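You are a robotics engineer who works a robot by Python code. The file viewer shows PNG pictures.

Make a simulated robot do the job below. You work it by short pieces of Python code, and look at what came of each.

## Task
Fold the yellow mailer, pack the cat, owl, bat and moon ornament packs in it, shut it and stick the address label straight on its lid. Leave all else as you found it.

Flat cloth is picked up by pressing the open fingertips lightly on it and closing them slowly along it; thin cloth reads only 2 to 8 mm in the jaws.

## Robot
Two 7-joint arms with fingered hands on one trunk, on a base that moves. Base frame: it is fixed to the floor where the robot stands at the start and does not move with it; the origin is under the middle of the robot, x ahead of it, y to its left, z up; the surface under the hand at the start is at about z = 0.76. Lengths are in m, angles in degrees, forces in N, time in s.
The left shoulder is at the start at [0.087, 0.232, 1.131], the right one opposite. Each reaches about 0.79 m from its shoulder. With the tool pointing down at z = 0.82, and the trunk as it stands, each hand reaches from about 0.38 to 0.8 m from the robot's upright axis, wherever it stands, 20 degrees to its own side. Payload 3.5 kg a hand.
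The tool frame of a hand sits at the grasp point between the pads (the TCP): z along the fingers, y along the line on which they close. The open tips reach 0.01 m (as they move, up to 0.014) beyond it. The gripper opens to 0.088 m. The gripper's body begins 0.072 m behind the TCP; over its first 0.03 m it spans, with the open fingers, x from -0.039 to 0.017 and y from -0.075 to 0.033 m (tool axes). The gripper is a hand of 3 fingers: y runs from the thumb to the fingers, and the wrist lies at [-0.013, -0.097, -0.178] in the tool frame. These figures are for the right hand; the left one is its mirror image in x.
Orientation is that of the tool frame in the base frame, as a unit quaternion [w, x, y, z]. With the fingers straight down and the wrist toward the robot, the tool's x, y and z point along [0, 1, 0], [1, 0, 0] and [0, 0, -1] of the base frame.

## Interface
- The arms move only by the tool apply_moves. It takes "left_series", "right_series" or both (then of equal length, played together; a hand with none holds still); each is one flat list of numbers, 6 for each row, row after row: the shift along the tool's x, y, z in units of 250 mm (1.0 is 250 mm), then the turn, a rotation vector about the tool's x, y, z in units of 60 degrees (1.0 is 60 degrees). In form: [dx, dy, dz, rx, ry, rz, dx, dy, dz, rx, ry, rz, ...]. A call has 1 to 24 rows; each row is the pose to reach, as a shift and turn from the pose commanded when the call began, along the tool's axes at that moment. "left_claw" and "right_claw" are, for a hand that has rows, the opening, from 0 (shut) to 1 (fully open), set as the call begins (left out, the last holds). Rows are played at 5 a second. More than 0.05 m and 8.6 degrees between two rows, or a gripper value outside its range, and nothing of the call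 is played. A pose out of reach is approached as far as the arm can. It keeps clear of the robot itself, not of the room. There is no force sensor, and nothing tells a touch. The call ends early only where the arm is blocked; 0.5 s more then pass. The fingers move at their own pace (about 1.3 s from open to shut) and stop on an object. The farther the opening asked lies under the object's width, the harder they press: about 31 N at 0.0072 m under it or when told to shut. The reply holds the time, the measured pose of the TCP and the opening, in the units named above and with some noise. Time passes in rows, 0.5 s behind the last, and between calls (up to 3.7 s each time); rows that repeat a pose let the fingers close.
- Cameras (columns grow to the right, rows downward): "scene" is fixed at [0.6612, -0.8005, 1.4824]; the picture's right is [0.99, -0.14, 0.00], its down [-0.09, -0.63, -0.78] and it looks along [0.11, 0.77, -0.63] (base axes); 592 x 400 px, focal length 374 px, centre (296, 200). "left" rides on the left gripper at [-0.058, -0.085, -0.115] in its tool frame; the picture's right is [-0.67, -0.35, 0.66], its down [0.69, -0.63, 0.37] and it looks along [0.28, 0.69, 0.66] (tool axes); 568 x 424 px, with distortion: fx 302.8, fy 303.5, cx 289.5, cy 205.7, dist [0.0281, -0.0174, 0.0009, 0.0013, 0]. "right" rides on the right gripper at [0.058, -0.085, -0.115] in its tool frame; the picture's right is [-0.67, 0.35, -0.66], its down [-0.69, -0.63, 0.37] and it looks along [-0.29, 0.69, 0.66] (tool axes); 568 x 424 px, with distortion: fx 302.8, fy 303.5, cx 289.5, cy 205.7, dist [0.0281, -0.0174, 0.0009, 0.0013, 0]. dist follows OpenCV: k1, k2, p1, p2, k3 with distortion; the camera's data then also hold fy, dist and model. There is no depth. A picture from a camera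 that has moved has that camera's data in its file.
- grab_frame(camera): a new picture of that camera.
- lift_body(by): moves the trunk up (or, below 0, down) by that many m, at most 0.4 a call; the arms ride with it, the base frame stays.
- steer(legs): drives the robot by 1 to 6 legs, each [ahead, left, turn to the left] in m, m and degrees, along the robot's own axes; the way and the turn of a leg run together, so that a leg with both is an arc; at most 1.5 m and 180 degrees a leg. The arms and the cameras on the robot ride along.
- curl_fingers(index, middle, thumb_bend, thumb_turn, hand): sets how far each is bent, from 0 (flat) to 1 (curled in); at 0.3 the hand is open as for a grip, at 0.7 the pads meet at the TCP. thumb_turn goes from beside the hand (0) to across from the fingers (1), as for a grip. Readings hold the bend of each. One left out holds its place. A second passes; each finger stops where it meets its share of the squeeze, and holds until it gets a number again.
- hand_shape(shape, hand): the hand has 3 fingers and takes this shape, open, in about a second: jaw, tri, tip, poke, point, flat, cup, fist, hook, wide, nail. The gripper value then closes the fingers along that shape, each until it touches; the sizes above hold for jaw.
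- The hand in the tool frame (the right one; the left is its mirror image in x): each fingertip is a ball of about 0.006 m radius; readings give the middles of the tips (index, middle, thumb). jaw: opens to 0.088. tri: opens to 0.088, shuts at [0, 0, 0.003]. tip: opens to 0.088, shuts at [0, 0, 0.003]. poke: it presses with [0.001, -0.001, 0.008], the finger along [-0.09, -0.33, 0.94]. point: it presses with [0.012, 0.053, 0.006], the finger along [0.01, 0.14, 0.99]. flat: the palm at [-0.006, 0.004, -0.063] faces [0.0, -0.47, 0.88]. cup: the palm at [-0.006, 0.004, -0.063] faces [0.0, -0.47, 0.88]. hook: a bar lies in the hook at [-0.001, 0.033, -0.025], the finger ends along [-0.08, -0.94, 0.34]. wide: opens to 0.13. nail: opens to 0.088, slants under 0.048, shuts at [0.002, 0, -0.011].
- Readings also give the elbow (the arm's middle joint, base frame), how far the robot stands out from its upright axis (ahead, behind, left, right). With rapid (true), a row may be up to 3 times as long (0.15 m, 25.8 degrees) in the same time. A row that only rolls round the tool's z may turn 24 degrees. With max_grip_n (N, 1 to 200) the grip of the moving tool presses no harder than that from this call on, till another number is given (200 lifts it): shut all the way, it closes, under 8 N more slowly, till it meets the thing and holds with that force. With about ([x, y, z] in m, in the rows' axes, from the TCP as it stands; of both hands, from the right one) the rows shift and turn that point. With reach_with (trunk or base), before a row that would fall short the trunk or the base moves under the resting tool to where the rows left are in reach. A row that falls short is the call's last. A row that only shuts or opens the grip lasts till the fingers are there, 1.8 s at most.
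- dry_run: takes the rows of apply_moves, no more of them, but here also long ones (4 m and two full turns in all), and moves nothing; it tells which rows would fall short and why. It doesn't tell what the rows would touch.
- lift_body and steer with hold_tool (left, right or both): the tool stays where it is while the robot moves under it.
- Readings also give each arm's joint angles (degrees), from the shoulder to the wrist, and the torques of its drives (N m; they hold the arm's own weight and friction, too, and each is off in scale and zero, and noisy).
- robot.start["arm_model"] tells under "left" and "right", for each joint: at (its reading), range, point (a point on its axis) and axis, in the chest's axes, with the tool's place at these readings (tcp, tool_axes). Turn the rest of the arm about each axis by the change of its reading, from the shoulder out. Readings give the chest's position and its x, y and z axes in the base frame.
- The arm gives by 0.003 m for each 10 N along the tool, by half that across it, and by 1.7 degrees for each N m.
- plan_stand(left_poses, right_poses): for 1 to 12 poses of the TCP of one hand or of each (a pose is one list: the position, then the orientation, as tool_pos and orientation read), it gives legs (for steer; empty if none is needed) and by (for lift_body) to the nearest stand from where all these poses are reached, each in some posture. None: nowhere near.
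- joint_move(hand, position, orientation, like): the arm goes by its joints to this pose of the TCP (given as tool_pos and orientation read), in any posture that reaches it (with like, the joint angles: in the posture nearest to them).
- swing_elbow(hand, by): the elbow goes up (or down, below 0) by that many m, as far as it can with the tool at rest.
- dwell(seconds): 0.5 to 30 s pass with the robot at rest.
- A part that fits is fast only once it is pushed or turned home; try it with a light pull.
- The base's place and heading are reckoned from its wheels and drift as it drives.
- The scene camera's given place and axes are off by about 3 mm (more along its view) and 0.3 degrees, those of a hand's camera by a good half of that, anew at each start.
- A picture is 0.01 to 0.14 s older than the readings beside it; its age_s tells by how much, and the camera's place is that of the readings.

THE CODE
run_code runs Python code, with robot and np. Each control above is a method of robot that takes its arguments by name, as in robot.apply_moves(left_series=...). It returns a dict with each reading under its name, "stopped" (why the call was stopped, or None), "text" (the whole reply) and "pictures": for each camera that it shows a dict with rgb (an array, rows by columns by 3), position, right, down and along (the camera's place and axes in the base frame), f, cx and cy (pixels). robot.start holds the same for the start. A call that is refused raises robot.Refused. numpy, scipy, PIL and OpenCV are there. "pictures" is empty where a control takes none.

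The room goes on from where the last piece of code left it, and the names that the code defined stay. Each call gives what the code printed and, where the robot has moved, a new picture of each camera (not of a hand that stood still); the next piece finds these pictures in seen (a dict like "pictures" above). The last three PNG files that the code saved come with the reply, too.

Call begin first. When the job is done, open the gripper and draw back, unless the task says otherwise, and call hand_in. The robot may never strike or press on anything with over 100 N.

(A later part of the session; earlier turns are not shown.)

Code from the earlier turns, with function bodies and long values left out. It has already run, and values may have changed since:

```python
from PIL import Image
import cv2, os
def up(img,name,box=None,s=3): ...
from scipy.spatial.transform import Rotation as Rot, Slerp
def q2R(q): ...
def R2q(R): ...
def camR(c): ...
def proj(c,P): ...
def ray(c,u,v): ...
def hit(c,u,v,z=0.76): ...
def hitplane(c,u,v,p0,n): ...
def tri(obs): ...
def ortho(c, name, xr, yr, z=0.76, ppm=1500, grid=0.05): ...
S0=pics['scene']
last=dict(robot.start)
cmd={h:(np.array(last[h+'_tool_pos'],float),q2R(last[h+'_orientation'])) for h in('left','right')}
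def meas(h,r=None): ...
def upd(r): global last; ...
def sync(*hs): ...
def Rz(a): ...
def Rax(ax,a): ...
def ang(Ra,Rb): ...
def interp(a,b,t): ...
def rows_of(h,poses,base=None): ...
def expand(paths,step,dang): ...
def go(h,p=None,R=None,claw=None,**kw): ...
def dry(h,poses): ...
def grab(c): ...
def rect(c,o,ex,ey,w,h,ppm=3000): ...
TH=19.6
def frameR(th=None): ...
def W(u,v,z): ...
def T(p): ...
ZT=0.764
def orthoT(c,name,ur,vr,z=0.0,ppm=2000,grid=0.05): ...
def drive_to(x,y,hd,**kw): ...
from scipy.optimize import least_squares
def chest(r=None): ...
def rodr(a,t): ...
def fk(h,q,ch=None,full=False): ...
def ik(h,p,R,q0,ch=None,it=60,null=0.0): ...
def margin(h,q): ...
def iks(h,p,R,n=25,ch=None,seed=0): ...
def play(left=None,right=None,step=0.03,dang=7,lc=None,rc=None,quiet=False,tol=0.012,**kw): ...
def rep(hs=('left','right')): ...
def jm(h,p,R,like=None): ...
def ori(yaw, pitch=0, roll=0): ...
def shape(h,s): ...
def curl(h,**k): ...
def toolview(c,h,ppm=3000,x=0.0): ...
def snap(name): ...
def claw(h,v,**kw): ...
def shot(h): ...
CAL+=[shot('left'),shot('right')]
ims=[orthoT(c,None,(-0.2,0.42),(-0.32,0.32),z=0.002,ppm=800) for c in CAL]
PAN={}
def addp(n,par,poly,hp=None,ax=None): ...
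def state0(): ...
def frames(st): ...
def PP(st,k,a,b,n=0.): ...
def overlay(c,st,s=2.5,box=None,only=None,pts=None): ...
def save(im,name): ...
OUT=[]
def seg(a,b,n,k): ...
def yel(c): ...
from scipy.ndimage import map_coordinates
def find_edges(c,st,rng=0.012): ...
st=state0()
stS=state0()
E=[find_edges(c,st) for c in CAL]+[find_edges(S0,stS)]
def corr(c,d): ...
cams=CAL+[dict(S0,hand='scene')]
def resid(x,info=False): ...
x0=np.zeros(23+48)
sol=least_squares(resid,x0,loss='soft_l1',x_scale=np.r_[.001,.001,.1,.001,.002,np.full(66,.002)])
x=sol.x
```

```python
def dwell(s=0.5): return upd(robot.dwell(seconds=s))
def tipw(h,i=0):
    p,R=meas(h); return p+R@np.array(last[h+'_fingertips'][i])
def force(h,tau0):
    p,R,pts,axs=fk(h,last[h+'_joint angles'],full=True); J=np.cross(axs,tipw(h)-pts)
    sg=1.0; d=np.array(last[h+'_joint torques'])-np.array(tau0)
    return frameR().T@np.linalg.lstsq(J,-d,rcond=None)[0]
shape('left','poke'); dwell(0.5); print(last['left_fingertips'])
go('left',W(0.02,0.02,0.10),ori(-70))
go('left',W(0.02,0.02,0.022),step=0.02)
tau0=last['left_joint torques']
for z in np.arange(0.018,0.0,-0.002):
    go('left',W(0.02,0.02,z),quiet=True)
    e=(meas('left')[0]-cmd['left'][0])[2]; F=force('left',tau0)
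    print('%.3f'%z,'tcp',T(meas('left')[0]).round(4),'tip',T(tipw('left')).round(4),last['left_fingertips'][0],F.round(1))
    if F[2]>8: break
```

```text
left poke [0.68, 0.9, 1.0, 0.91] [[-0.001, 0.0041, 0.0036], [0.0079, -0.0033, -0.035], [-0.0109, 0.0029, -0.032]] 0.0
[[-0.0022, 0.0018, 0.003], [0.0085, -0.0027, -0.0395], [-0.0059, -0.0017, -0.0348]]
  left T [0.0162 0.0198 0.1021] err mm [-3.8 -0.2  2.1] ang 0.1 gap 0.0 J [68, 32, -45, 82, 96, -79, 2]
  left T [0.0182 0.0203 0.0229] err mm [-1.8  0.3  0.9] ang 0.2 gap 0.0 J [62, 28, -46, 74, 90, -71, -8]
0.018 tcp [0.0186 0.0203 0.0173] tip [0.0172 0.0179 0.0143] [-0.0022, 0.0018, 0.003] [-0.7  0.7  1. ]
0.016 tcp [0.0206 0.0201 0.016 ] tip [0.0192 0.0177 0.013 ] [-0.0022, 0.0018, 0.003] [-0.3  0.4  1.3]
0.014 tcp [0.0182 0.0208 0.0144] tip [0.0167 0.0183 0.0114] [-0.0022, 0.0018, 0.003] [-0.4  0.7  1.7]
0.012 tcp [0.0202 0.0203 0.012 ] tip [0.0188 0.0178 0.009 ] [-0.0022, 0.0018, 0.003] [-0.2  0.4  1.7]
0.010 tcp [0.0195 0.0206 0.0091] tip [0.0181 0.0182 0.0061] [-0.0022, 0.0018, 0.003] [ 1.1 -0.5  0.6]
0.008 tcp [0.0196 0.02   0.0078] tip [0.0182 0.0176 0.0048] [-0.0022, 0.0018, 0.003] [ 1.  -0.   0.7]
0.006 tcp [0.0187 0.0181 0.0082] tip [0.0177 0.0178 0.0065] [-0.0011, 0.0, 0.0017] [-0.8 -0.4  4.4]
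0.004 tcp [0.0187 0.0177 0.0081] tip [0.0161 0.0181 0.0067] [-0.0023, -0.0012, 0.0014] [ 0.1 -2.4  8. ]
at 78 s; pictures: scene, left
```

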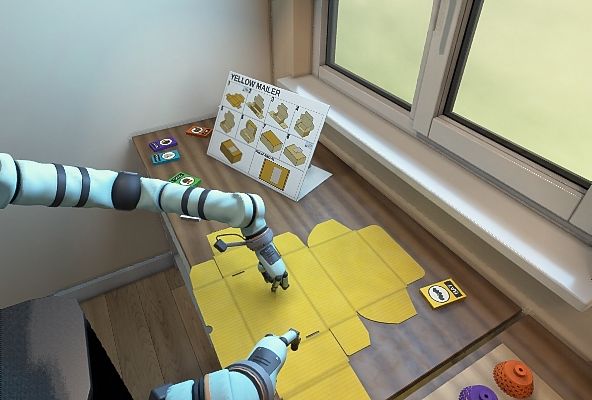

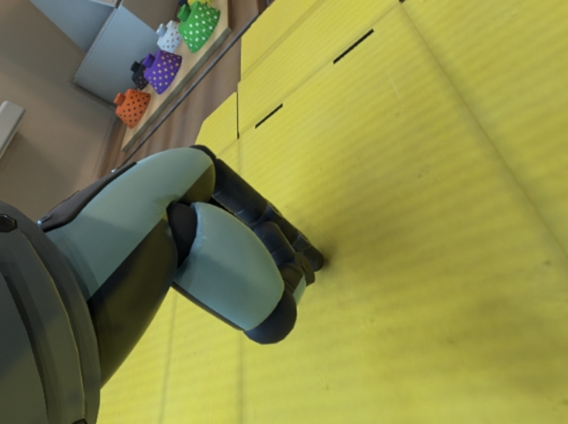

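```python
def resid2(x): return np.r_[resid(x),(x[3]+0.0012)/0.0002]
sol=least_squares(resid2,x,loss='soft_l1',x_scale=np.r_[.001,.001,.1,.001,.002,np.full(66,.002)],max_nfev=30)
x=sol.x; print(np.round(x[:5],4)); print(np.round(x[5:23].reshape(3,6)*1000,1)); print(np.round(resid(x,True),2))
CORR={'left':x[5:11].copy(),'right':x[11:17].copy(),'scene':x[17:23].copy()}
O=W(x[0],x[1],0)*np.array([1,1,0]); TH=TH+x[2]; print(O,TH)
def shot(h):
    r=robot.grab_frame(camera=h); c=corr(r['pictures'][h],CORR[h]); c['hand']=h; return c
def state0(): 
    d={k:0. for k in PAN if k!='base'}; d.update(u=0.,v=0.,yaw=0.,z=-0.001,pitch=0.,roll=0.); return d
ST=state0()
shape('right','flat'); dwell(1); print(last['right_fingertips'])
for yaw in (0,20,40):
  for pt in (0,15):
    R=ori(yaw,pt); p=W(-0.14,-0.05,-0.02)-R@np.array([-0.009,0.086,-0.014]); q,e=ik('right',p,R,last['right_joint angles'],null=0.2); print(yaw,pt,q.round(),round(e,4),T(fk('right',q,full=True)[2][5]).round(2))
```

```text
[ 0.0033 -0.0074  0.1668 -0.0013  1.006 ]
[[-2.7  0.3 -0.5  0.1  4.1 -0.6]
 [-0.6  0.7 -0.4 -0.9 -0.1 -3.1]
 [ 6.6 -0.2 -8.9 -2.7  0.4 -3.7]]
[0.28 0.42 0.14 0.1  0.22 0.59 0.26 0.31 0.2 ]
[ 0.68695182 -0.2896456   0.        ] 19.766762091389037
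right flat [0.02, 0.05, 0.33, 0.15] [[0.0086, 0.0777, -0.0169], [-0.0092, 0.0841, -0.0113], [0.041, 0.043, -0.0369]] 0.0
[[0.009, 0.078, -0.0179], [-0.0091, 0.0898, -0.0169], [0.0333, 0.0477, -0.0404]]
0 0 [  10.   13.  -50.  126.   15. -114.   88.] 0.0 [-0.32 -0.05  0.14]
0 15 [  5.  17. -56. 121. -13. -91.  88.] 0.0 [-0.36 -0.05  0.09]
20 0 [ 20.  35. -54. 132.  29. -98.  80.] 0.0 [-0.31 -0.12  0.14]
20 15 [  7.  34. -54. 127.  -2. -72.  72.] 0.0 [-0.34 -0.13  0.09]
40 0 [ 24.  48. -53. 131.  40. -75.  55.] 0.0 [-0.28 -0.17  0.14]
40 15 [ 10.  46. -47. 126.  17. -48.  44.] 0.0 [-0.31 -0.19  0.09]
at 80 s; pictures: scene, right
```

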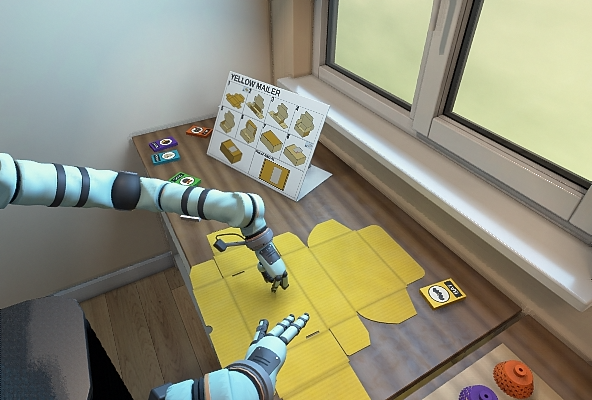

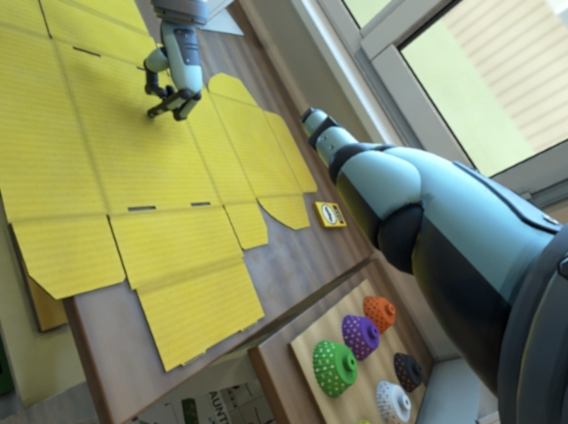

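```python
def tp(u,v,z,R,tl): return (W(u,v,z)-R@np.asarray(tl),R)
FL={'right':np.array([-0.009,0.090,-0.017]),'left':np.array([0.009,0.090,-0.017])}
R=ori(20,5); tl=FL['right']
def arcF(th,r=0.064,off=0.0075):
    t=np.radians(th); return -0.076-r*np.cos(t)-off*np.sin(t), -0.001+r*np.sin(t)-off*np.cos(t)
play(right=[tp(-0.2,-0.08,0.10,R,tl),tp(-0.185,-0.06,-0.03,R,tl)])
play(right=[tp(-0.142,-0.06,-0.03,R,tl)],step=0.012)
play(right=[tp(arcF(t)[0],-0.06,arcF(t)[1],R,tl) for t in range(0,61,5)],step=0.008)
print(last['right_fingertips'])
s_=dict(ST,F=60)
save(overlay(shot('right'),s_),'a.png'); save(overlay(shot('scene'),s_,4,(150,180,450,400)),'b.png')
```

```text
NOTE: ['right hand out of reach, approached as far as the arm can: row 3 (row 3: joint 4 at its end (1 is at the shoulder); short by 0.023 m and 1.0 degrees)']
STOPPED/SHORT: None
  right T [-0.1493 -0.2095  0.1673] err mm [ 121.6 -127.8  222.1] ang 11.9 gap 0.0 J [23, 78, -12, 144, 78, -71, 56]
NOTE: ['right hand out of reach, approached as far as the arm can: row 2 (row 2: joint 4 at its end (1 is at the shoulder); short by 0.009 m and 0.0 degrees)']
STOPPED/SHORT: None
  right T [-0.1523 -0.1998  0.1571] err mm [  75.6 -118.1  211.9] ang 11.1 gap 0.0 J [19, 47, 0, 144, 84, -104, 52]
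NOTE: ['right hand out of reach, approached as far as the arm can: row 2 (row 2: joint 4 at its end (1 is at the shoulder); short by 0.009 m and 0.0 degrees)']
STOPPED/SHORT: None
  right T [-0.1519 -0.1986  0.1499] err mm [ 59.3 -93.3 145.1] ang 8.7 gap 0.0 J [18, 43, 0, 144, 84, -107, 52]
[[0.0091, 0.0785, -0.017], [-0.0091, 0.0898, -0.0169], [0.0333, 0.0477, -0.0404]]
at 83 s; pictures: scene, right, a.png, b.png
```

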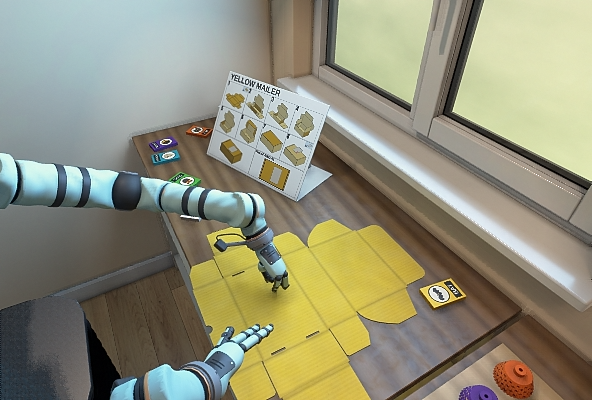

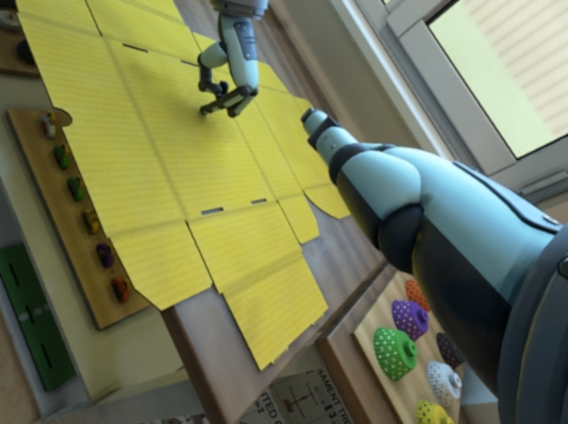

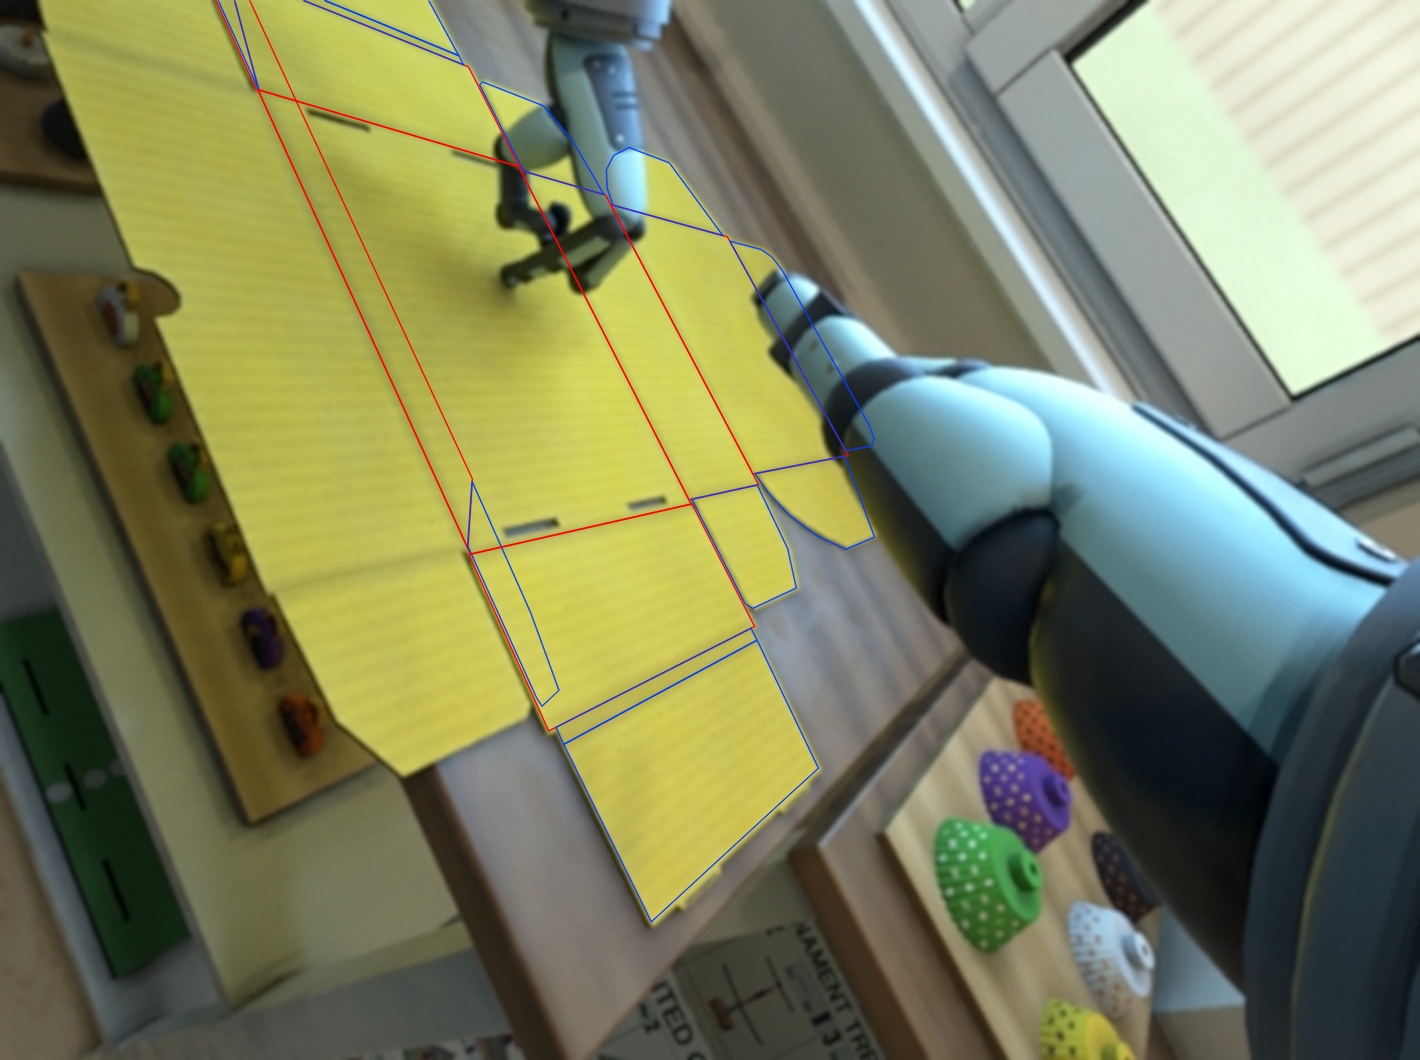

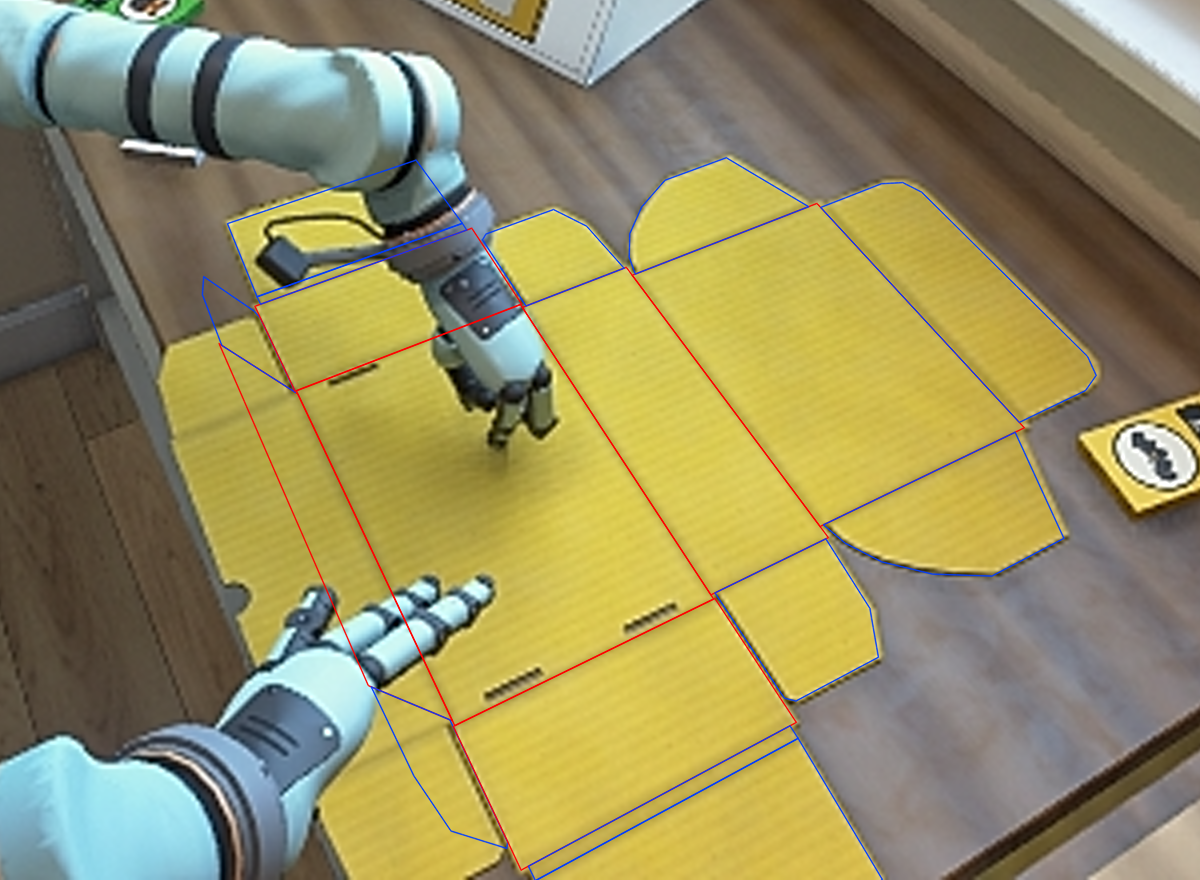

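```python
_play=play
class Fail(Exception): pass
def check(h,poses,verbose=True,q0=None,start=None,ch=None):
    sv=cmd[h]
    if start is not None: cmd[h]=start
    ex=expand({h:poses},0.04,8)[h]; cmd[h]=sv
    q=np.array(last[h+'_joint angles'] if q0 is None else q0,float); worst=99; we=0; wq=q
    for p,R in ex:
        q,e=ik(h,p,R,q,ch,it=16,null=0.15); m=margin(h,q)
        if m<worst: worst=m; wq=q
        we=max(we,e)
    if verbose: print('check',h,'min margin %.0f'%worst,'at',wq.round(),'max err %.4f'%we,'end',q.round())
    return we<0.003,q
def play(left=None,right=None,chk=True,soft=False,**kw):
    if chk:
        for h,v in(('left',left),('right',right)):
            if v is not None:
                ok,_=check(h,[(np.asarray(p,float),R) for p,R in v],verbose=False)
                if not ok: check(h,[(np.asarray(p,float),R) for p,R in v]); raise Fail('pre-check '+h)
    ok=_play(left,right,**kw)
    if not ok and not soft: raise Fail('move')
    return ok
for yaw in (20,45):
  for dz in (0,0.08):
    R=ori(yaw,0); cp,cR=chest(); ch=(cp+np.array([0,0,dz]),cR)
    check('right',[tp(-0.10,-0.08,0.05,R,tl),tp(-0.175,-0.07,0.02,R,tl),tp(-0.175,-0.06,-0.03,R,tl),tp(-0.142,-0.06,-0.03,R,tl),tp(-0.11,-0.06,0.05,R,tl)],ch=ch)
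```

```text
check right min margin 1 at [  19.   42.  -10.  143.   73. -107.   57.] max err 0.0113 end [  16.   22.  -36.  138.   43. -116.   68.]
check right min margin 8 at [  6.  29. -11. 136.  56. -94.  35.] max err 0.0000 end [  6.  19. -35. 126.  26. -92.  51.]
check right min margin 3 at [  18.   43.   -6.  141.   78. -103.   46.] max err 0.0000 end [ 20.  40. -29. 134.  64. -93.  39.]
check right min margin 10 at [  7.  30.  -8. 134.  63. -92.  26.] max err 0.0000 end [ 10.  30. -27. 123.  52. -81.  20.]
at 83 s; pictures: none, as the robot has not moved
```

```python
PK={'left':np.array([-0.002,0.002,0.003]),'right':np.array([0.002,0.002,0.003])}
RL=ori(-70)
play(left=[tp(0.02,0.03,0.03,RL,PK['left'])])
r=upd(robot.lift_body(by=0.08,hold_tool='both')); print(r['stopped'],r['chest position'],r['chest axes']); rep()
sync()
play(left=[tp(0.02,0.03,0.012,RL,PK['left'])],step=0.01); tauL=last['left_joint torques']
play(left=[tp(0.02,0.03,0.001,RL,PK['left'])],step=0.004); print(force('left',tauL).round(1))
R=ori(30,0)
play(right=[tp(-0.10,-0.08,0.06,R,tl),tp(-0.178,-0.07,0.02,R,tl),tp(-0.178,-0.06,-0.03,R,tl)])
play(right=[tp(-0.142,-0.06,-0.03,R,tl)],step=0.012)
play(right=[tp(arcF(t)[0],-0.06,arcF(t)[1],R,tl) for t in range(0,61,5)],step=0.008)
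print(last['right_fingertips'])
s_=dict(ST,F=60)
save(overlay(shot('right'),s_),'a.png'); save(overlay(shot('scene'),s_,4,(150,180,450,400)),'b.png')
```

```text
left T [0.0215 0.0318 0.0348] err mm [ 0.3 -0.8  1.8] ang 0.2 gap 0.0 J [63, 28, -46, 74, 92, -73, -8]
None [0.1626, -0.473, 1.2003] [[0.9359, 0.341, -0.0881], [-0.3422, 0.9396, 0.0007], [0.083, 0.0295, 0.9961]]
  left T [0.0223 0.0325 0.0323] err mm [ 1.1 -0.  -0.7] ang 0.2 gap 0.0 J [58, 16, -44, 47, 92, -63, -32]
  right T [-0.1529 -0.1985  0.1494] err mm [-1.   0.1 -0.5] ang 0.0 gap 0.0 J [6, 31, -6, 132, 66, -93, 29]
  left T [0.02   0.0309 0.0153] err mm [-1.2 -1.7  0.3] ang 0.1 gap 0.0 J [57, 14, -44, 43, 92, -61, -36]
  left T [0.0216 0.03   0.0066] err mm [ 0.4 -2.5  2.6] ang 0.3 gap 0.0 J [58, 12, -43, 39, 92, -60, -39]
[-0.4  2.1  7.1]
  right T [-0.2604 -0.0971 -0.0475] err mm [ 0.   0.1 -0.5] ang 0.5 gap 0.0 J [-10, 20, -34, 116, 21, -65, 25]
  right T [-0.2221 -0.0976 -0.0464] err mm [ 2.3 -0.4  0.6] ang 0.3 gap 0.0 J [-4, 19, -32, 111, 25, -66, 24]
  right T [-0.1965 -0.098   0.0319] err mm [ 0.5 -0.8 -1.8] ang 0.4 gap 0.0 J [1, 17, -27, 122, 36, -87, 30]
[[0.0091, 0.0785, -0.017], [-0.0068, 0.0891, -0.0155], [0.0333, 0.0477, -0.0404]]
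at 95 s; pictures: scene, right, left, a.png, b.png
```

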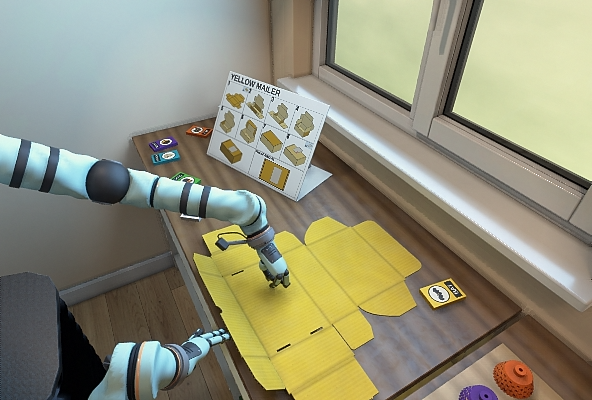

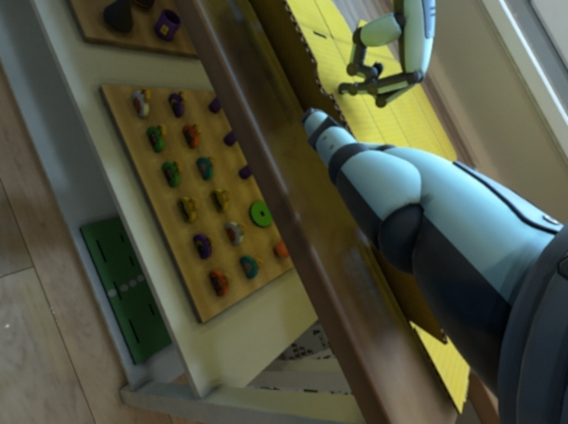

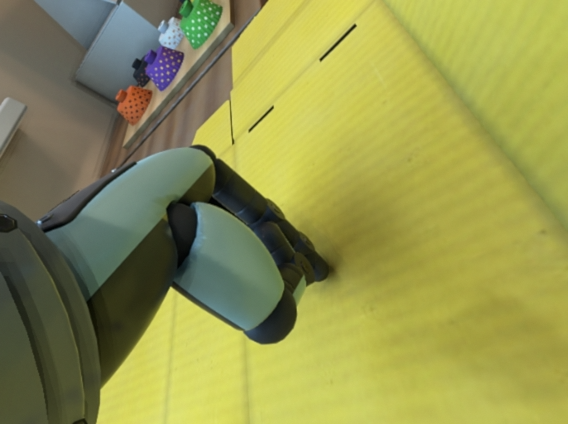

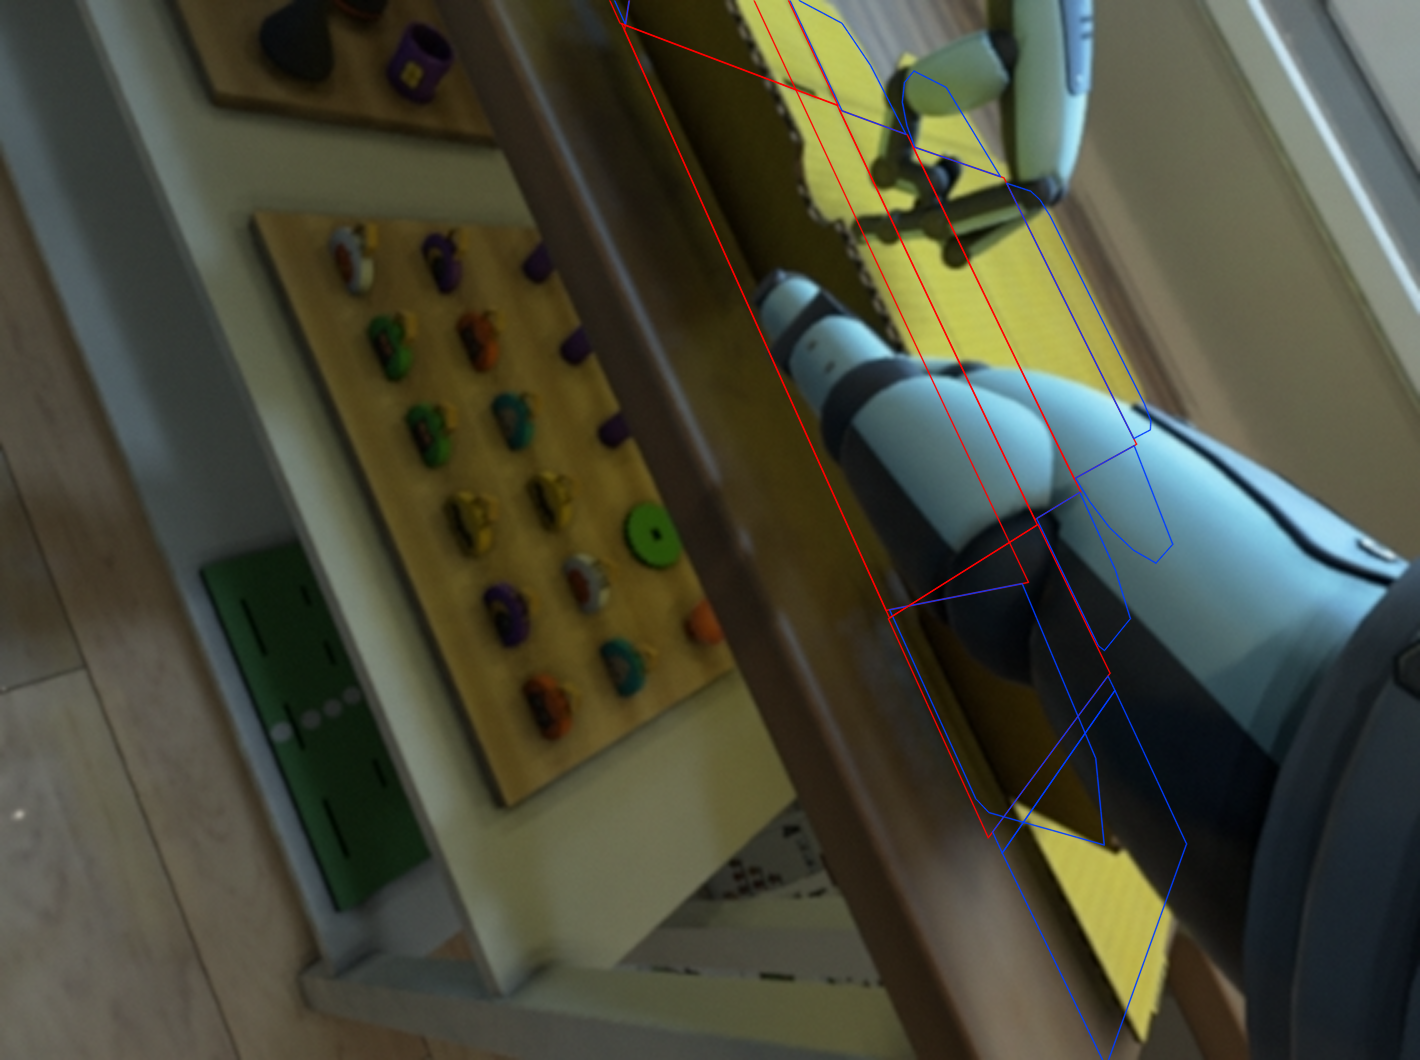

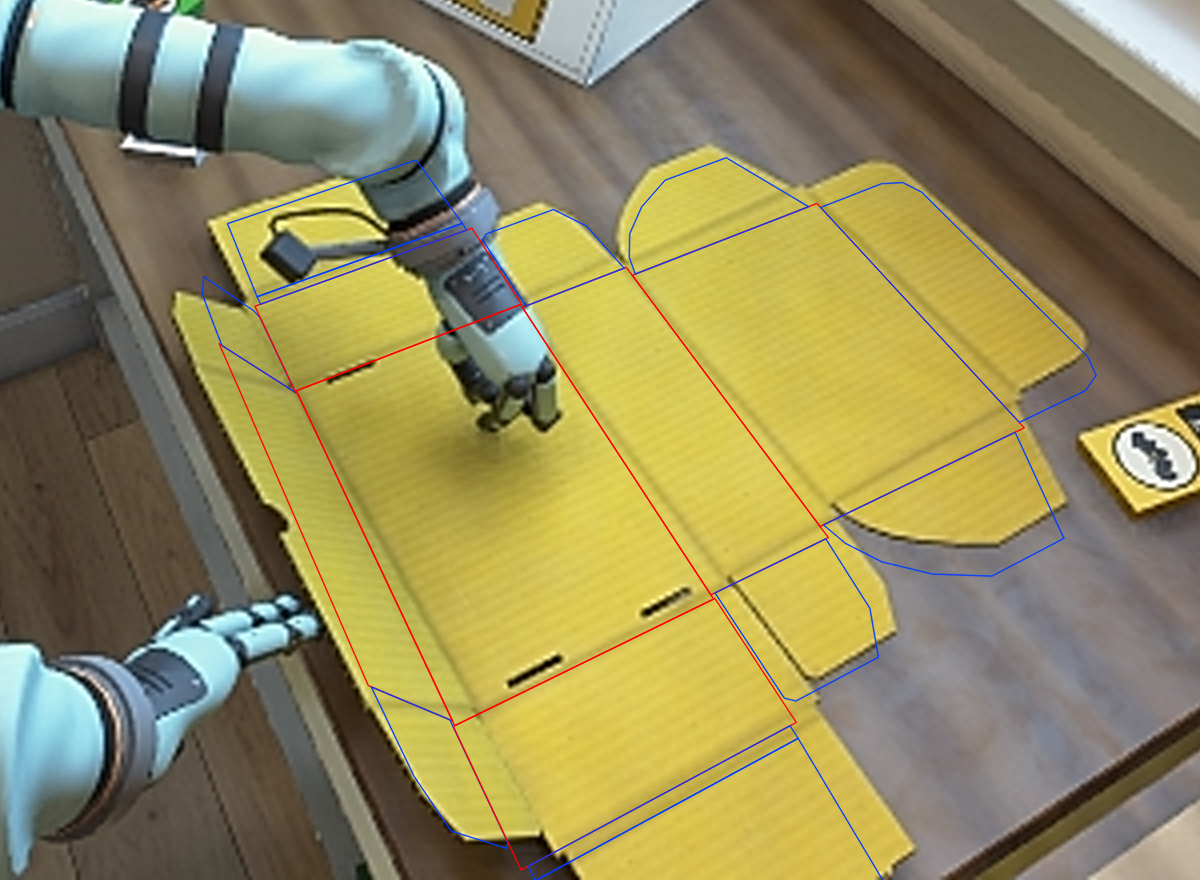

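```python
def ymaps(c):
    if '_Y' not in c:
        a=cv2.GaussianBlur(np.asarray(c['rgb']).astype(np.float32),(0,0),0.6); R_,G_,B_=a[...,0],a[...,1],a[...,2]
        c['_Y']=(np.minimum(R_,G_)-B_)/(np.maximum(R_,G_)+10)
        rob=((G_>R_+8)&(c['_Y']<0.33))|((a.max(2)<62)&(c['_Y']<0.33))
        c['_rob']=cv2.dilate(cv2.morphologyEx(rob.astype(np.uint8),cv2.MORPH_OPEN,np.ones((3,3),np.uint8)),np.ones((5,5),np.uint8))>0
    return c['_Y'],c['_rob']
SAMP={}
for k,pn in PAN.items():
    P=np.vstack([pn['poly'],pn['poly'][:1]]); A=[];D=[]
    for a,b in zip(P[:-1],P[1:]):
        L=np.linalg.norm(b-a); n=int(L/0.008)
        for t in (np.arange(n)+.5)/max(n,1): A.append(a+(b-a)*t); D.append((b-a)/L)
    SAMP[k]=(np.array(A),np.array(D))
def sil(c,fr,s=2):
    H,Wd=c['rgb'].shape[:2]; m=np.zeros((H*s,Wd*s),np.uint8)
    for k,pn in PAN.items():
        R,t=fr[k]; P=pn['poly']@R.T+t; P=np.vstack([P,P[:1]]); Q=np.vstack([np.linspace(P[i],P[i+1],5)[:-1] for i in range(len(P)-1)])
        uv=proj(c,Q); g=np.abs(uv).max(1)<3000
        if g.sum()>=3: cv2.fillPoly(m,[(((uv[g]+.5)*s-.5)*8).astype(np.int32)],1,shift=3)
    return cv2.morphologyEx(m,cv2.MORPH_CLOSE,np.ones((5,5),np.uint8))
def matches(c,st,rng,skip=()):
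    Y,rob=ymaps(c); fr=frames(st); m=sil(c,fr); H,Wd=Y.shape; out=[]
    for k,(A,D) in SAMP.items():
        if k in skip: continue
        R,t=fr[k]; P=A@R.T+t; uv=proj(c,P); tt=proj(c,P+0.002*D@R.T)-uv
        for i in range(len(A)):
            p=uv[i]
            if not(4<p[0]<Wd-5 and 4<p[1]<H-5) or np.linalg.norm(tt[i])<1e-3: continue
            n=np.array([-tt[i][1],tt[i][0]])/np.linalg.norm(tt[i])
            a=m[tuple(((p+2.5*n+.5)*2).astype(int)[::-1])]; b=m[tuple(((p-2.5*n+.5)*2).astype(int)[::-1])]
            if a==b: continue
            if a: n=-n
            ds=np.arange(-rng-2,rng+2.01,0.5); q=p+ds[:,None]*n
            y=map_coordinates(Y,[q[:,1],q[:,0]],order=1,mode='nearest')
            ks=[j for j in range(4,len(ds)-4) if y[j-1]>=0.33>y[j] and y[j-4]>0.36 and y[j+3]<0.3]
            if not ks: continue
            j=min(ks,key=lambda j:abs(ds[j])); o=np.clip(q[j+3].round().astype(int),0,[Wd-1,H-1])
            if rob[o[1],o[0]]: continue
            f=(y[j-1]-0.33)/(y[j-1]-y[j]); out.append((k,A[i],n,q[j-1]+f*(q[j]-q[j-1])-0.3*n))
    return out
def fit(st,free,cams=(),pts=(),rngs=(12,7,4,3),tie=None,skip=(),verbose=True):
    st=dict(st); sc=np.array([0.001 if k in('u','v','z') else 1. for k in free])
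    def mk(x):
        s=dict(st); s.update({k:float(v) for k,v in zip(free,x*sc)})
        if tie: tie(s)
        return s
    for rng in (rngs if cams else (0,)):
        M=[]
        for c in cams:
            mm=matches(c,st,rng,skip)
            for k in set(q[0] for q in mm):
                z=[q for q in mm if q[0]==k]; M.append((c,k,np.array([q[1] for q in z]),np.array([q[2] for q in z]),np.array([q[3] for q in z])))
        x0=np.array([st[k] for k in free])/sc
        def f(x):
            fr=frames(mk(x)); out=[(x-x0)*0.02]
            for c,k,A,N,Q in M: R,t=fr[k]; out.append(((proj(c,A@R.T+t)-Q)*N).sum(1))
            for c,k,ab,px in pts: R,t=fr[k]; out.append(2*(proj(c,R@np.array([ab[0],ab[1],0])+t)[0]-np.array(px)))
            return np.concatenate(out)
        s=least_squares(f,x0,loss='soft_l1' if rng!=rngs[-1] else 'cauchy',f_scale=1.0,diff_step=None); st=mk(s.x)
    if verbose:
        r=s.fun[len(free):]; cov=np.linalg.pinv(s.jac.T@s.jac)
        print('fit n=%d med %.2f'%(len(r),np.median(np.abs(r))),' '.join('%s=%.1f(%.1f)'%(k,st[k]/q,np.sqrt(cov[i,i])) for i,(k,q) in enumerate(zip(free,sc))))
    return st
cs=shot('scene')
s1=fit(dict(ST,F=50,yaw=3.5,u=0.002,v=0.004),['u','v','yaw','F','pitch','roll','z','B'],[cs])
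print('left force',force('left',tauL).round(1),last['left_fingertips'][0])
play(right=[tp(-0.17,-0.06,0.02,R,tl),tp(-0.185,-0.07,0.0,R,tl)],step=0.01)
dwell(1)
cs2=shot('scene'); s2=fit(dict(s1,F=30,pitch=0,roll=0,z=-0.001,B=0),['u','v','yaw','F'],[cs2])
save(np.hstack([overlay(cs,s1,3,(150,180,450,400)),overlay(cs2,s2,3,(150,180,450,400))]),'b.png')
```

```text
fit n=176 med 0.23 u=1.0(1.8) v=-3.0(1.6) yaw=3.1(0.2) F=41.3(2.5) pitch=4.0(1.0) roll=-0.7(0.3) z=12.7(3.1) B=3.9(1.3)
left force [ 1.5 -0.7 10.2] [-0.0035, -0.0051, -0.0003]
  right T [-0.2673 -0.1082 -0.0181] err mm [ 0.1 -1.  -1.1] ang 0.4 gap 0.0 J [-12, 22, -33, 123, 24, -71, 26]
fit n=193 med 0.38 u=7.8(0.4) v=0.9(0.7) yaw=4.1(0.1) F=19.0(1.0)
at 99 s; pictures: scene, right, b.png
```

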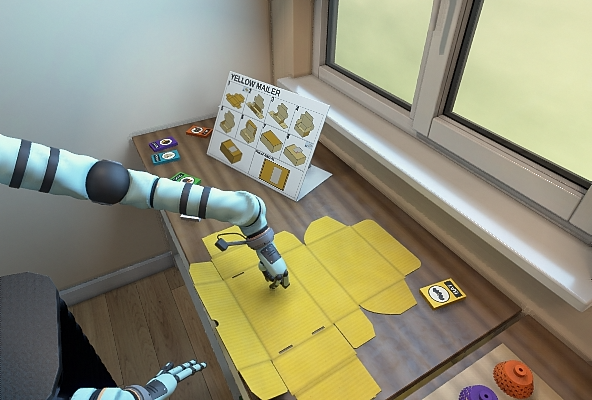

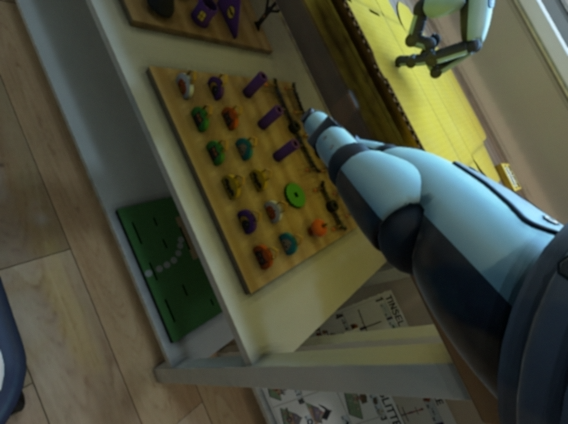

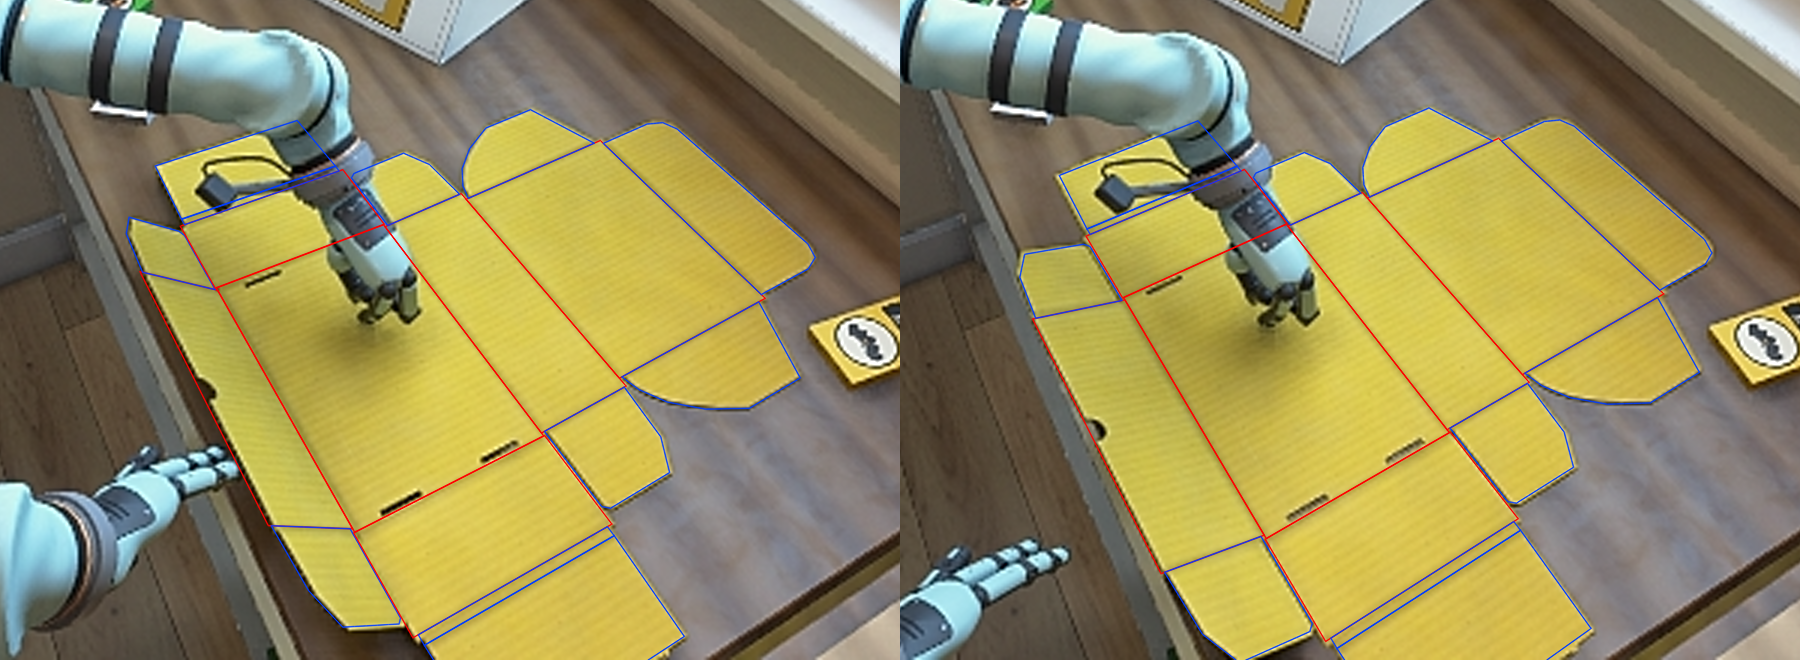

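```python
ST=dict(s2)
TIPS={'jaw':[[.005,.049,.002],[-.009,.05,.003],[0,-.05,.001]],'shut':[[.005,.003,.003],[-.009,.003,.003],[0,-.005,.002]],
      'flat':[[.009,.078,-.018],[-.009,.090,-.017],[.033,.048,-.040]],'poke':[[.002,.002,.003],[-.008,-.003,-.038],[.006,-.002,-.035]],
      'point':[[.012,.053,.0],[-.008,-.006,-.042],[.016,.028,-.023]]}
def jawtips(g): 
    y=0.006+g/2; return [[.005,y,.003],[-.009,y,.003],[0,-y,.002]]
def two(a,b,l1,l2,out):
    d=b-a; L=np.linalg.norm(d); e=d/L
    if L>=l1+l2: return a+d*l1/(l1+l2)
    x=(L*L+l1*l1-l2*l2)/(2*L); n=out-e*(out@e); n/=np.linalg.norm(n); return a+e*x+n*np.sqrt(max(l1*l1-x*x,0))
def spheres(h,pose,tips=None,q=None):
    m=np.array([1 if h=='right' else -1,1,1.])
    tips=np.array(last[h+'_fingertips'])*m if tips is None else np.array(TIPS[tips] if isinstance(tips,str) else tips,float)
    S=[]
    def cap(n,a,b,r1,r2,k=4):
        for t in np.linspace(0,1,k): S.append((n,np.array(a)+(np.array(b)-np.array(a))*t,r1+(r2-r1)*t))
    cap('cam',(.058,-.085,-.115),(.062,-.098,-.128),.02,.02,2); cap('cam',(.05,-.09,-.125),(0,-.07,-.14),.008,.01,3)
    cap('wrist',(-.013,-.062,-.131),(-.013,-.097,-.178),.036,.042,3)
    for x in(-.011,.006): cap('palm',(x,-.04,-.099),(x,.024,-.069),.014,.011,5)
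    for i,(n,x) in enumerate((('index',.007),('middle',-.009))):
        k=np.array([x,.028 if i==0 else .030,-.066 if i==0 else -.064]); j=two(k,tips[i],.04,.036,np.array([0,.8,-.1])); cap(n,k,j,.008,.008,4); cap(n,j,tips[i],.0075,.006,5)
    k=np.array([.01,-.018,-.079]); j=two(k,tips[2],.042,.042,np.array([0,-1.,.2])); cap('thumb',k+(j-k)*.25,j,.014,.011,3); cap('thumb',j,tips[2],.008,.006,5)
    p,R=pose; out=[(n,p+R@(c*m),r) for n,c,r in S]
    if q is not None:
        pts=fk(h,q,full=True)[2]
        for t in np.linspace(0,1,9): out.append(('arm',pts[3]+(pts[5]-pts[3])*t,.05-.008*t))
    return out
def dpoly(P,poly):
    a=poly[:,:2]; b=np.roll(a,-1,0); d=b-a; X=P[:,None,:2]-a
    t=np.clip((X*d).sum(2)/(d*d).sum(1),0,1); de=np.linalg.norm(X-t[...,None]*d,axis=2).min(1)
    cr=d[:,0]*X[...,1]-d[:,1]*X[...,0]; ins=(cr>=0).all(1)|(cr<=0).all(1)
    return np.hypot(np.where(ins,0,de),P[:,2])
def clear(h,pose,st,tips=None,q=None,lim=0.015,other=None):
    S=spheres(h,pose,tips,q); C=np.array([s[1] for s in S]); r=np.array([s[2] for s in S]); N=np.array([s[0] for s in S]); fr=frames(st); res={}
    def add(k,d):
        for n in set(N):
            m=d[N==n].min()
            if m<lim: res[n+'-'+k]=round(float(m)*1000)
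    for k,pn in PAN.items():
        R,t=fr[k]; add(k,dpoly((C-t)@R,pn['poly'])-r-0.001)
    Ct=(C-O)@frameR(); du=np.maximum(0,-0.130-Ct[:,0]-0.035*Ct[:,1]); dz=np.maximum(0,Ct[:,2]-ZT+0.002); add('table',np.where((du==0)&(dz==0),Ct[:,2]-ZT+0.002,np.hypot(du,dz))-r)
    if other is not None:
        C2=np.array([s[1] for s in other]); r2=np.array([s[2] for s in other]); add('OTHER',(np.linalg.norm(C[:,None]-C2,axis=2)-r2).min(1)-r)
    return dict(sorted(res.items(),key=lambda kv:kv[1]))
play(left=[tp(0.02,0.03,0.05,RL,PK['left'])],right=[tp(-0.17,-0.10,0.06,ori(55),tl)])
shape('left','jaw')
r=upd(robot.lift_body(by=-0.08,hold_tool='both')); print(r['stopped'],r['chest position']); rep(); sync()
RL=ori(-85+4)
play(left=[(W(-0.01,0.0,0.05),RL)],lc=1.0)
print(last['left_fingertips'])
c=shot('left'); cs=shot('scene'); ST=fit(ST,['u','v','yaw','F'],[cs,c,shot('right')])
S_=spheres('left',meas('left'),None,last['left_joint angles'])
im=overlay(cs,ST,3)
for n,p,r_ in S_:
    a=(proj(cs,p)[0]+.5)*3; d=(p-cs['position'])@cs['along']; cv2.circle(im,tuple(a.astype(int)),int(r_/d*cs['f']*3),(255,0,255),1)
save(im[300:1100,100:1300],'a.png')
```

```text
left T [0.0216 0.031  0.0554] err mm [ 0.4 -1.6  2.4] ang 0.3 gap 0.0 J [58, 18, -44, 52, 91, -66, -26]
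  right T [-0.2286 -0.1692  0.042 ] err mm [ 0.3 -0.6 -1. ] ang 0.5 gap 0.0 J [2, 45, -27, 126, 65, -71, 7]
left jaw [0.31, 0.33, 0.34, 0.98] [[-0.0049, 0.0474, 0.0032], [0.0091, 0.0458, 0.0036], [0.0006, -0.047, 0.0014]] 0.0819
None [0.1892, -0.4621, 1.1181]
  left T [0.0208 0.0321 0.0551] err mm [-0.4 -0.5  2.1] ang 0.3 gap 0.0824 J [64, 29, -44, 76, 93, -76, -5]
  right T [-0.2288 -0.1696  0.0434] err mm [ 0.2 -1.   0.4] ang 0.5 gap 0.0 J [8, 54, -20, 142, 74, -82, 24]
  left T [-0.0102 -0.0011  0.0515] err mm [-0.2 -1.1  1.5] ang 0.5 gap 0.0824 J [64, 26, -46, 77, 97, -78, -11]
[[-0.0051, 0.05, 0.002], [0.0089, 0.0502, 0.0032], [-0.0001, -0.0503, 0.001]]
fit n=299 med 0.75 u=5.5(0.2) v=-2.1(0.3) yaw=4.4(0.1) F=23.8(0.5)
at 105 s; pictures: scene, right, left, a.png
```

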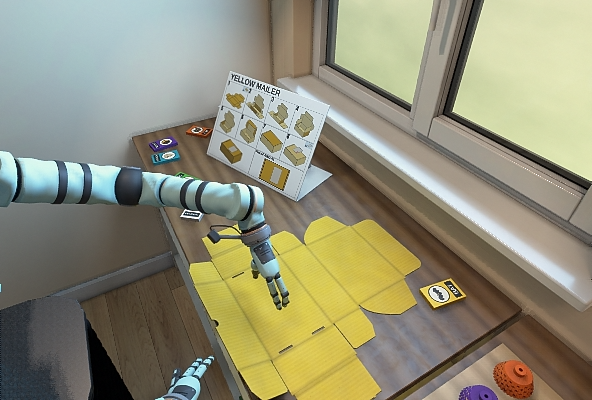

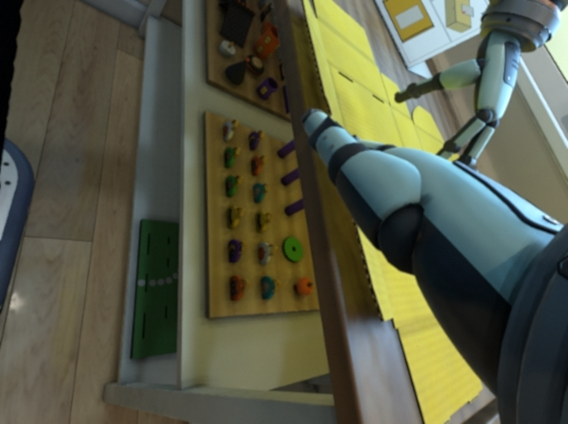

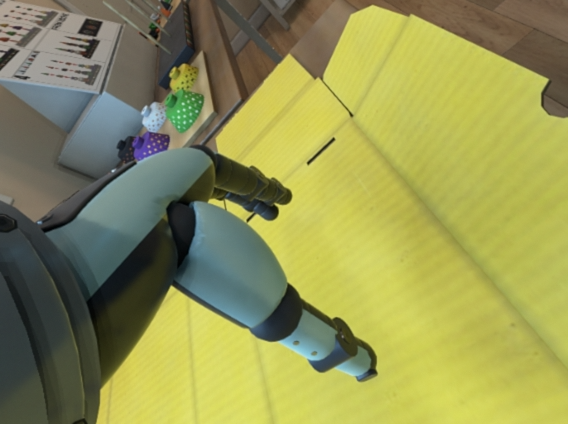

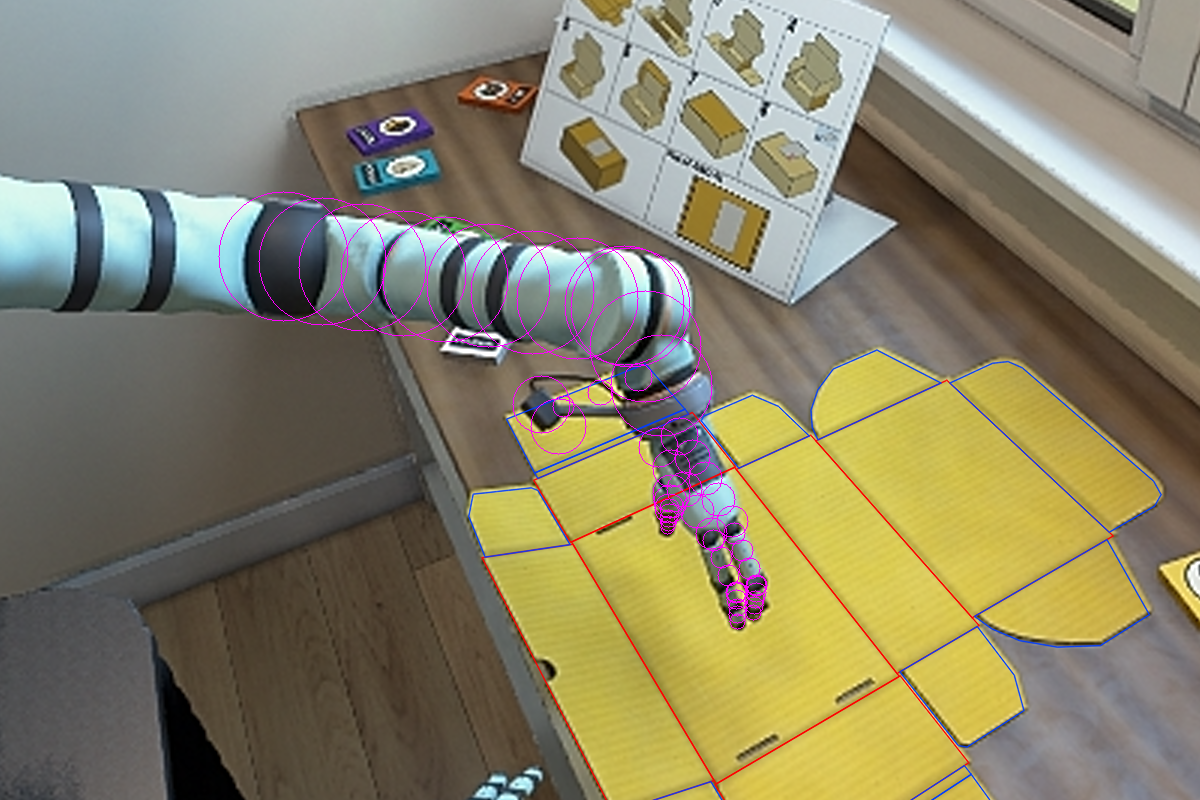

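```python
TAU={}
def fz(h):
    p,R,pts,axs=fk(h,last[h+'_joint angles'],full=True); c=meas(h)[0]+meas(h)[1]@np.mean(last[h+'_fingertips'],0); J=np.cross(axs,c-pts)
    return frameR().T@np.linalg.lstsq(J,-(np.array(last[h+'_joint torques'])-TAU[h]),rcond=None)[0]
def tare(h): TAU[h]=np.array(last[h+'_joint torques'])
def press(h,F,d=(0,0,-1),step=0.0015,maxd=0.02,dotare=True):
    d=np.asarray(d,float); dw=frameR()@d
    if dotare: tare(h)
    for i in range(int(maxd/step)):
        go(h,cmd[h][0]+dw*step,quiet=True,chk=False); f=fz(h)
        if -f@d>=F: break
    print('press',h,'moved %.1f mm'%((i+1)*step*1000),'F',f.round(1),'cmd',T(cmd[h][0]).round(4),'meas',T(meas(h)[0]).round(4),last[h+'_fingertips'])
play(left=[(W(-0.01,0.0,0.012),RL)],step=0.015)
press('left',6)
def moved(pose,st0,st1):
    R0_,t0=frames(st0)['base']; R1,t1=frames(st1)['base']; M=R1@R0_.T
    return (M@(pose[0]-t0)+t1,M@pose[1])
tgt=dict(ST,u=-0.04,v=0.0,yaw=0.5)
play(left=[moved(cmd['left'],ST,tgt)],step=0.006,dang=1)
print(fz('left').round(1))
play(left=[(cmd['left'][0]+[0,0,0.05],cmd['left'][1])],step=0.015)
c=shot('left'); cs=shot('scene'); ST=fit(tgt,['u','v','yaw','F'],[cs,c])
save(overlay(cs,ST,3)[400:,300:1500],'a.png')
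```

```text
left T [-0.0097 -0.0007  0.0112] err mm [ 0.3 -0.7 -0.8] ang 0.5 gap 0.0824 J [61, 24, -46, 73, 94, -74, -17]
press left moved 6.0 mm F [-3.1  2.9  8. ] cmd [-0.01   0.     0.006] meas [-0.0093 -0.0019  0.0081] [[-0.0051, 0.05, 0.002], [0.0097, 0.0492, 0.003], [-0.0001, -0.0503, 0.001]]
  left T [-0.0551  0.002   0.0074] err mm [ 0.2 -1.2  1.4] ang 1.0 gap 0.0822 J [56, 27, -48, 84, 93, -75, -13]
[ 2.6 -0.6  7. ]
  left T [-0.0537  0.      0.0556] err mm [ 1.6 -3.2 -0.4] ang 0.5 gap 0.0822 J [61, 30, -48, 89, 97, -80, -6]
fit n=251 med 0.56 u=7.2(0.2) v=-0.9(0.5) yaw=4.4(0.1) F=23.8(0.7)
at 111 s; pictures: scene, left, a.png
```

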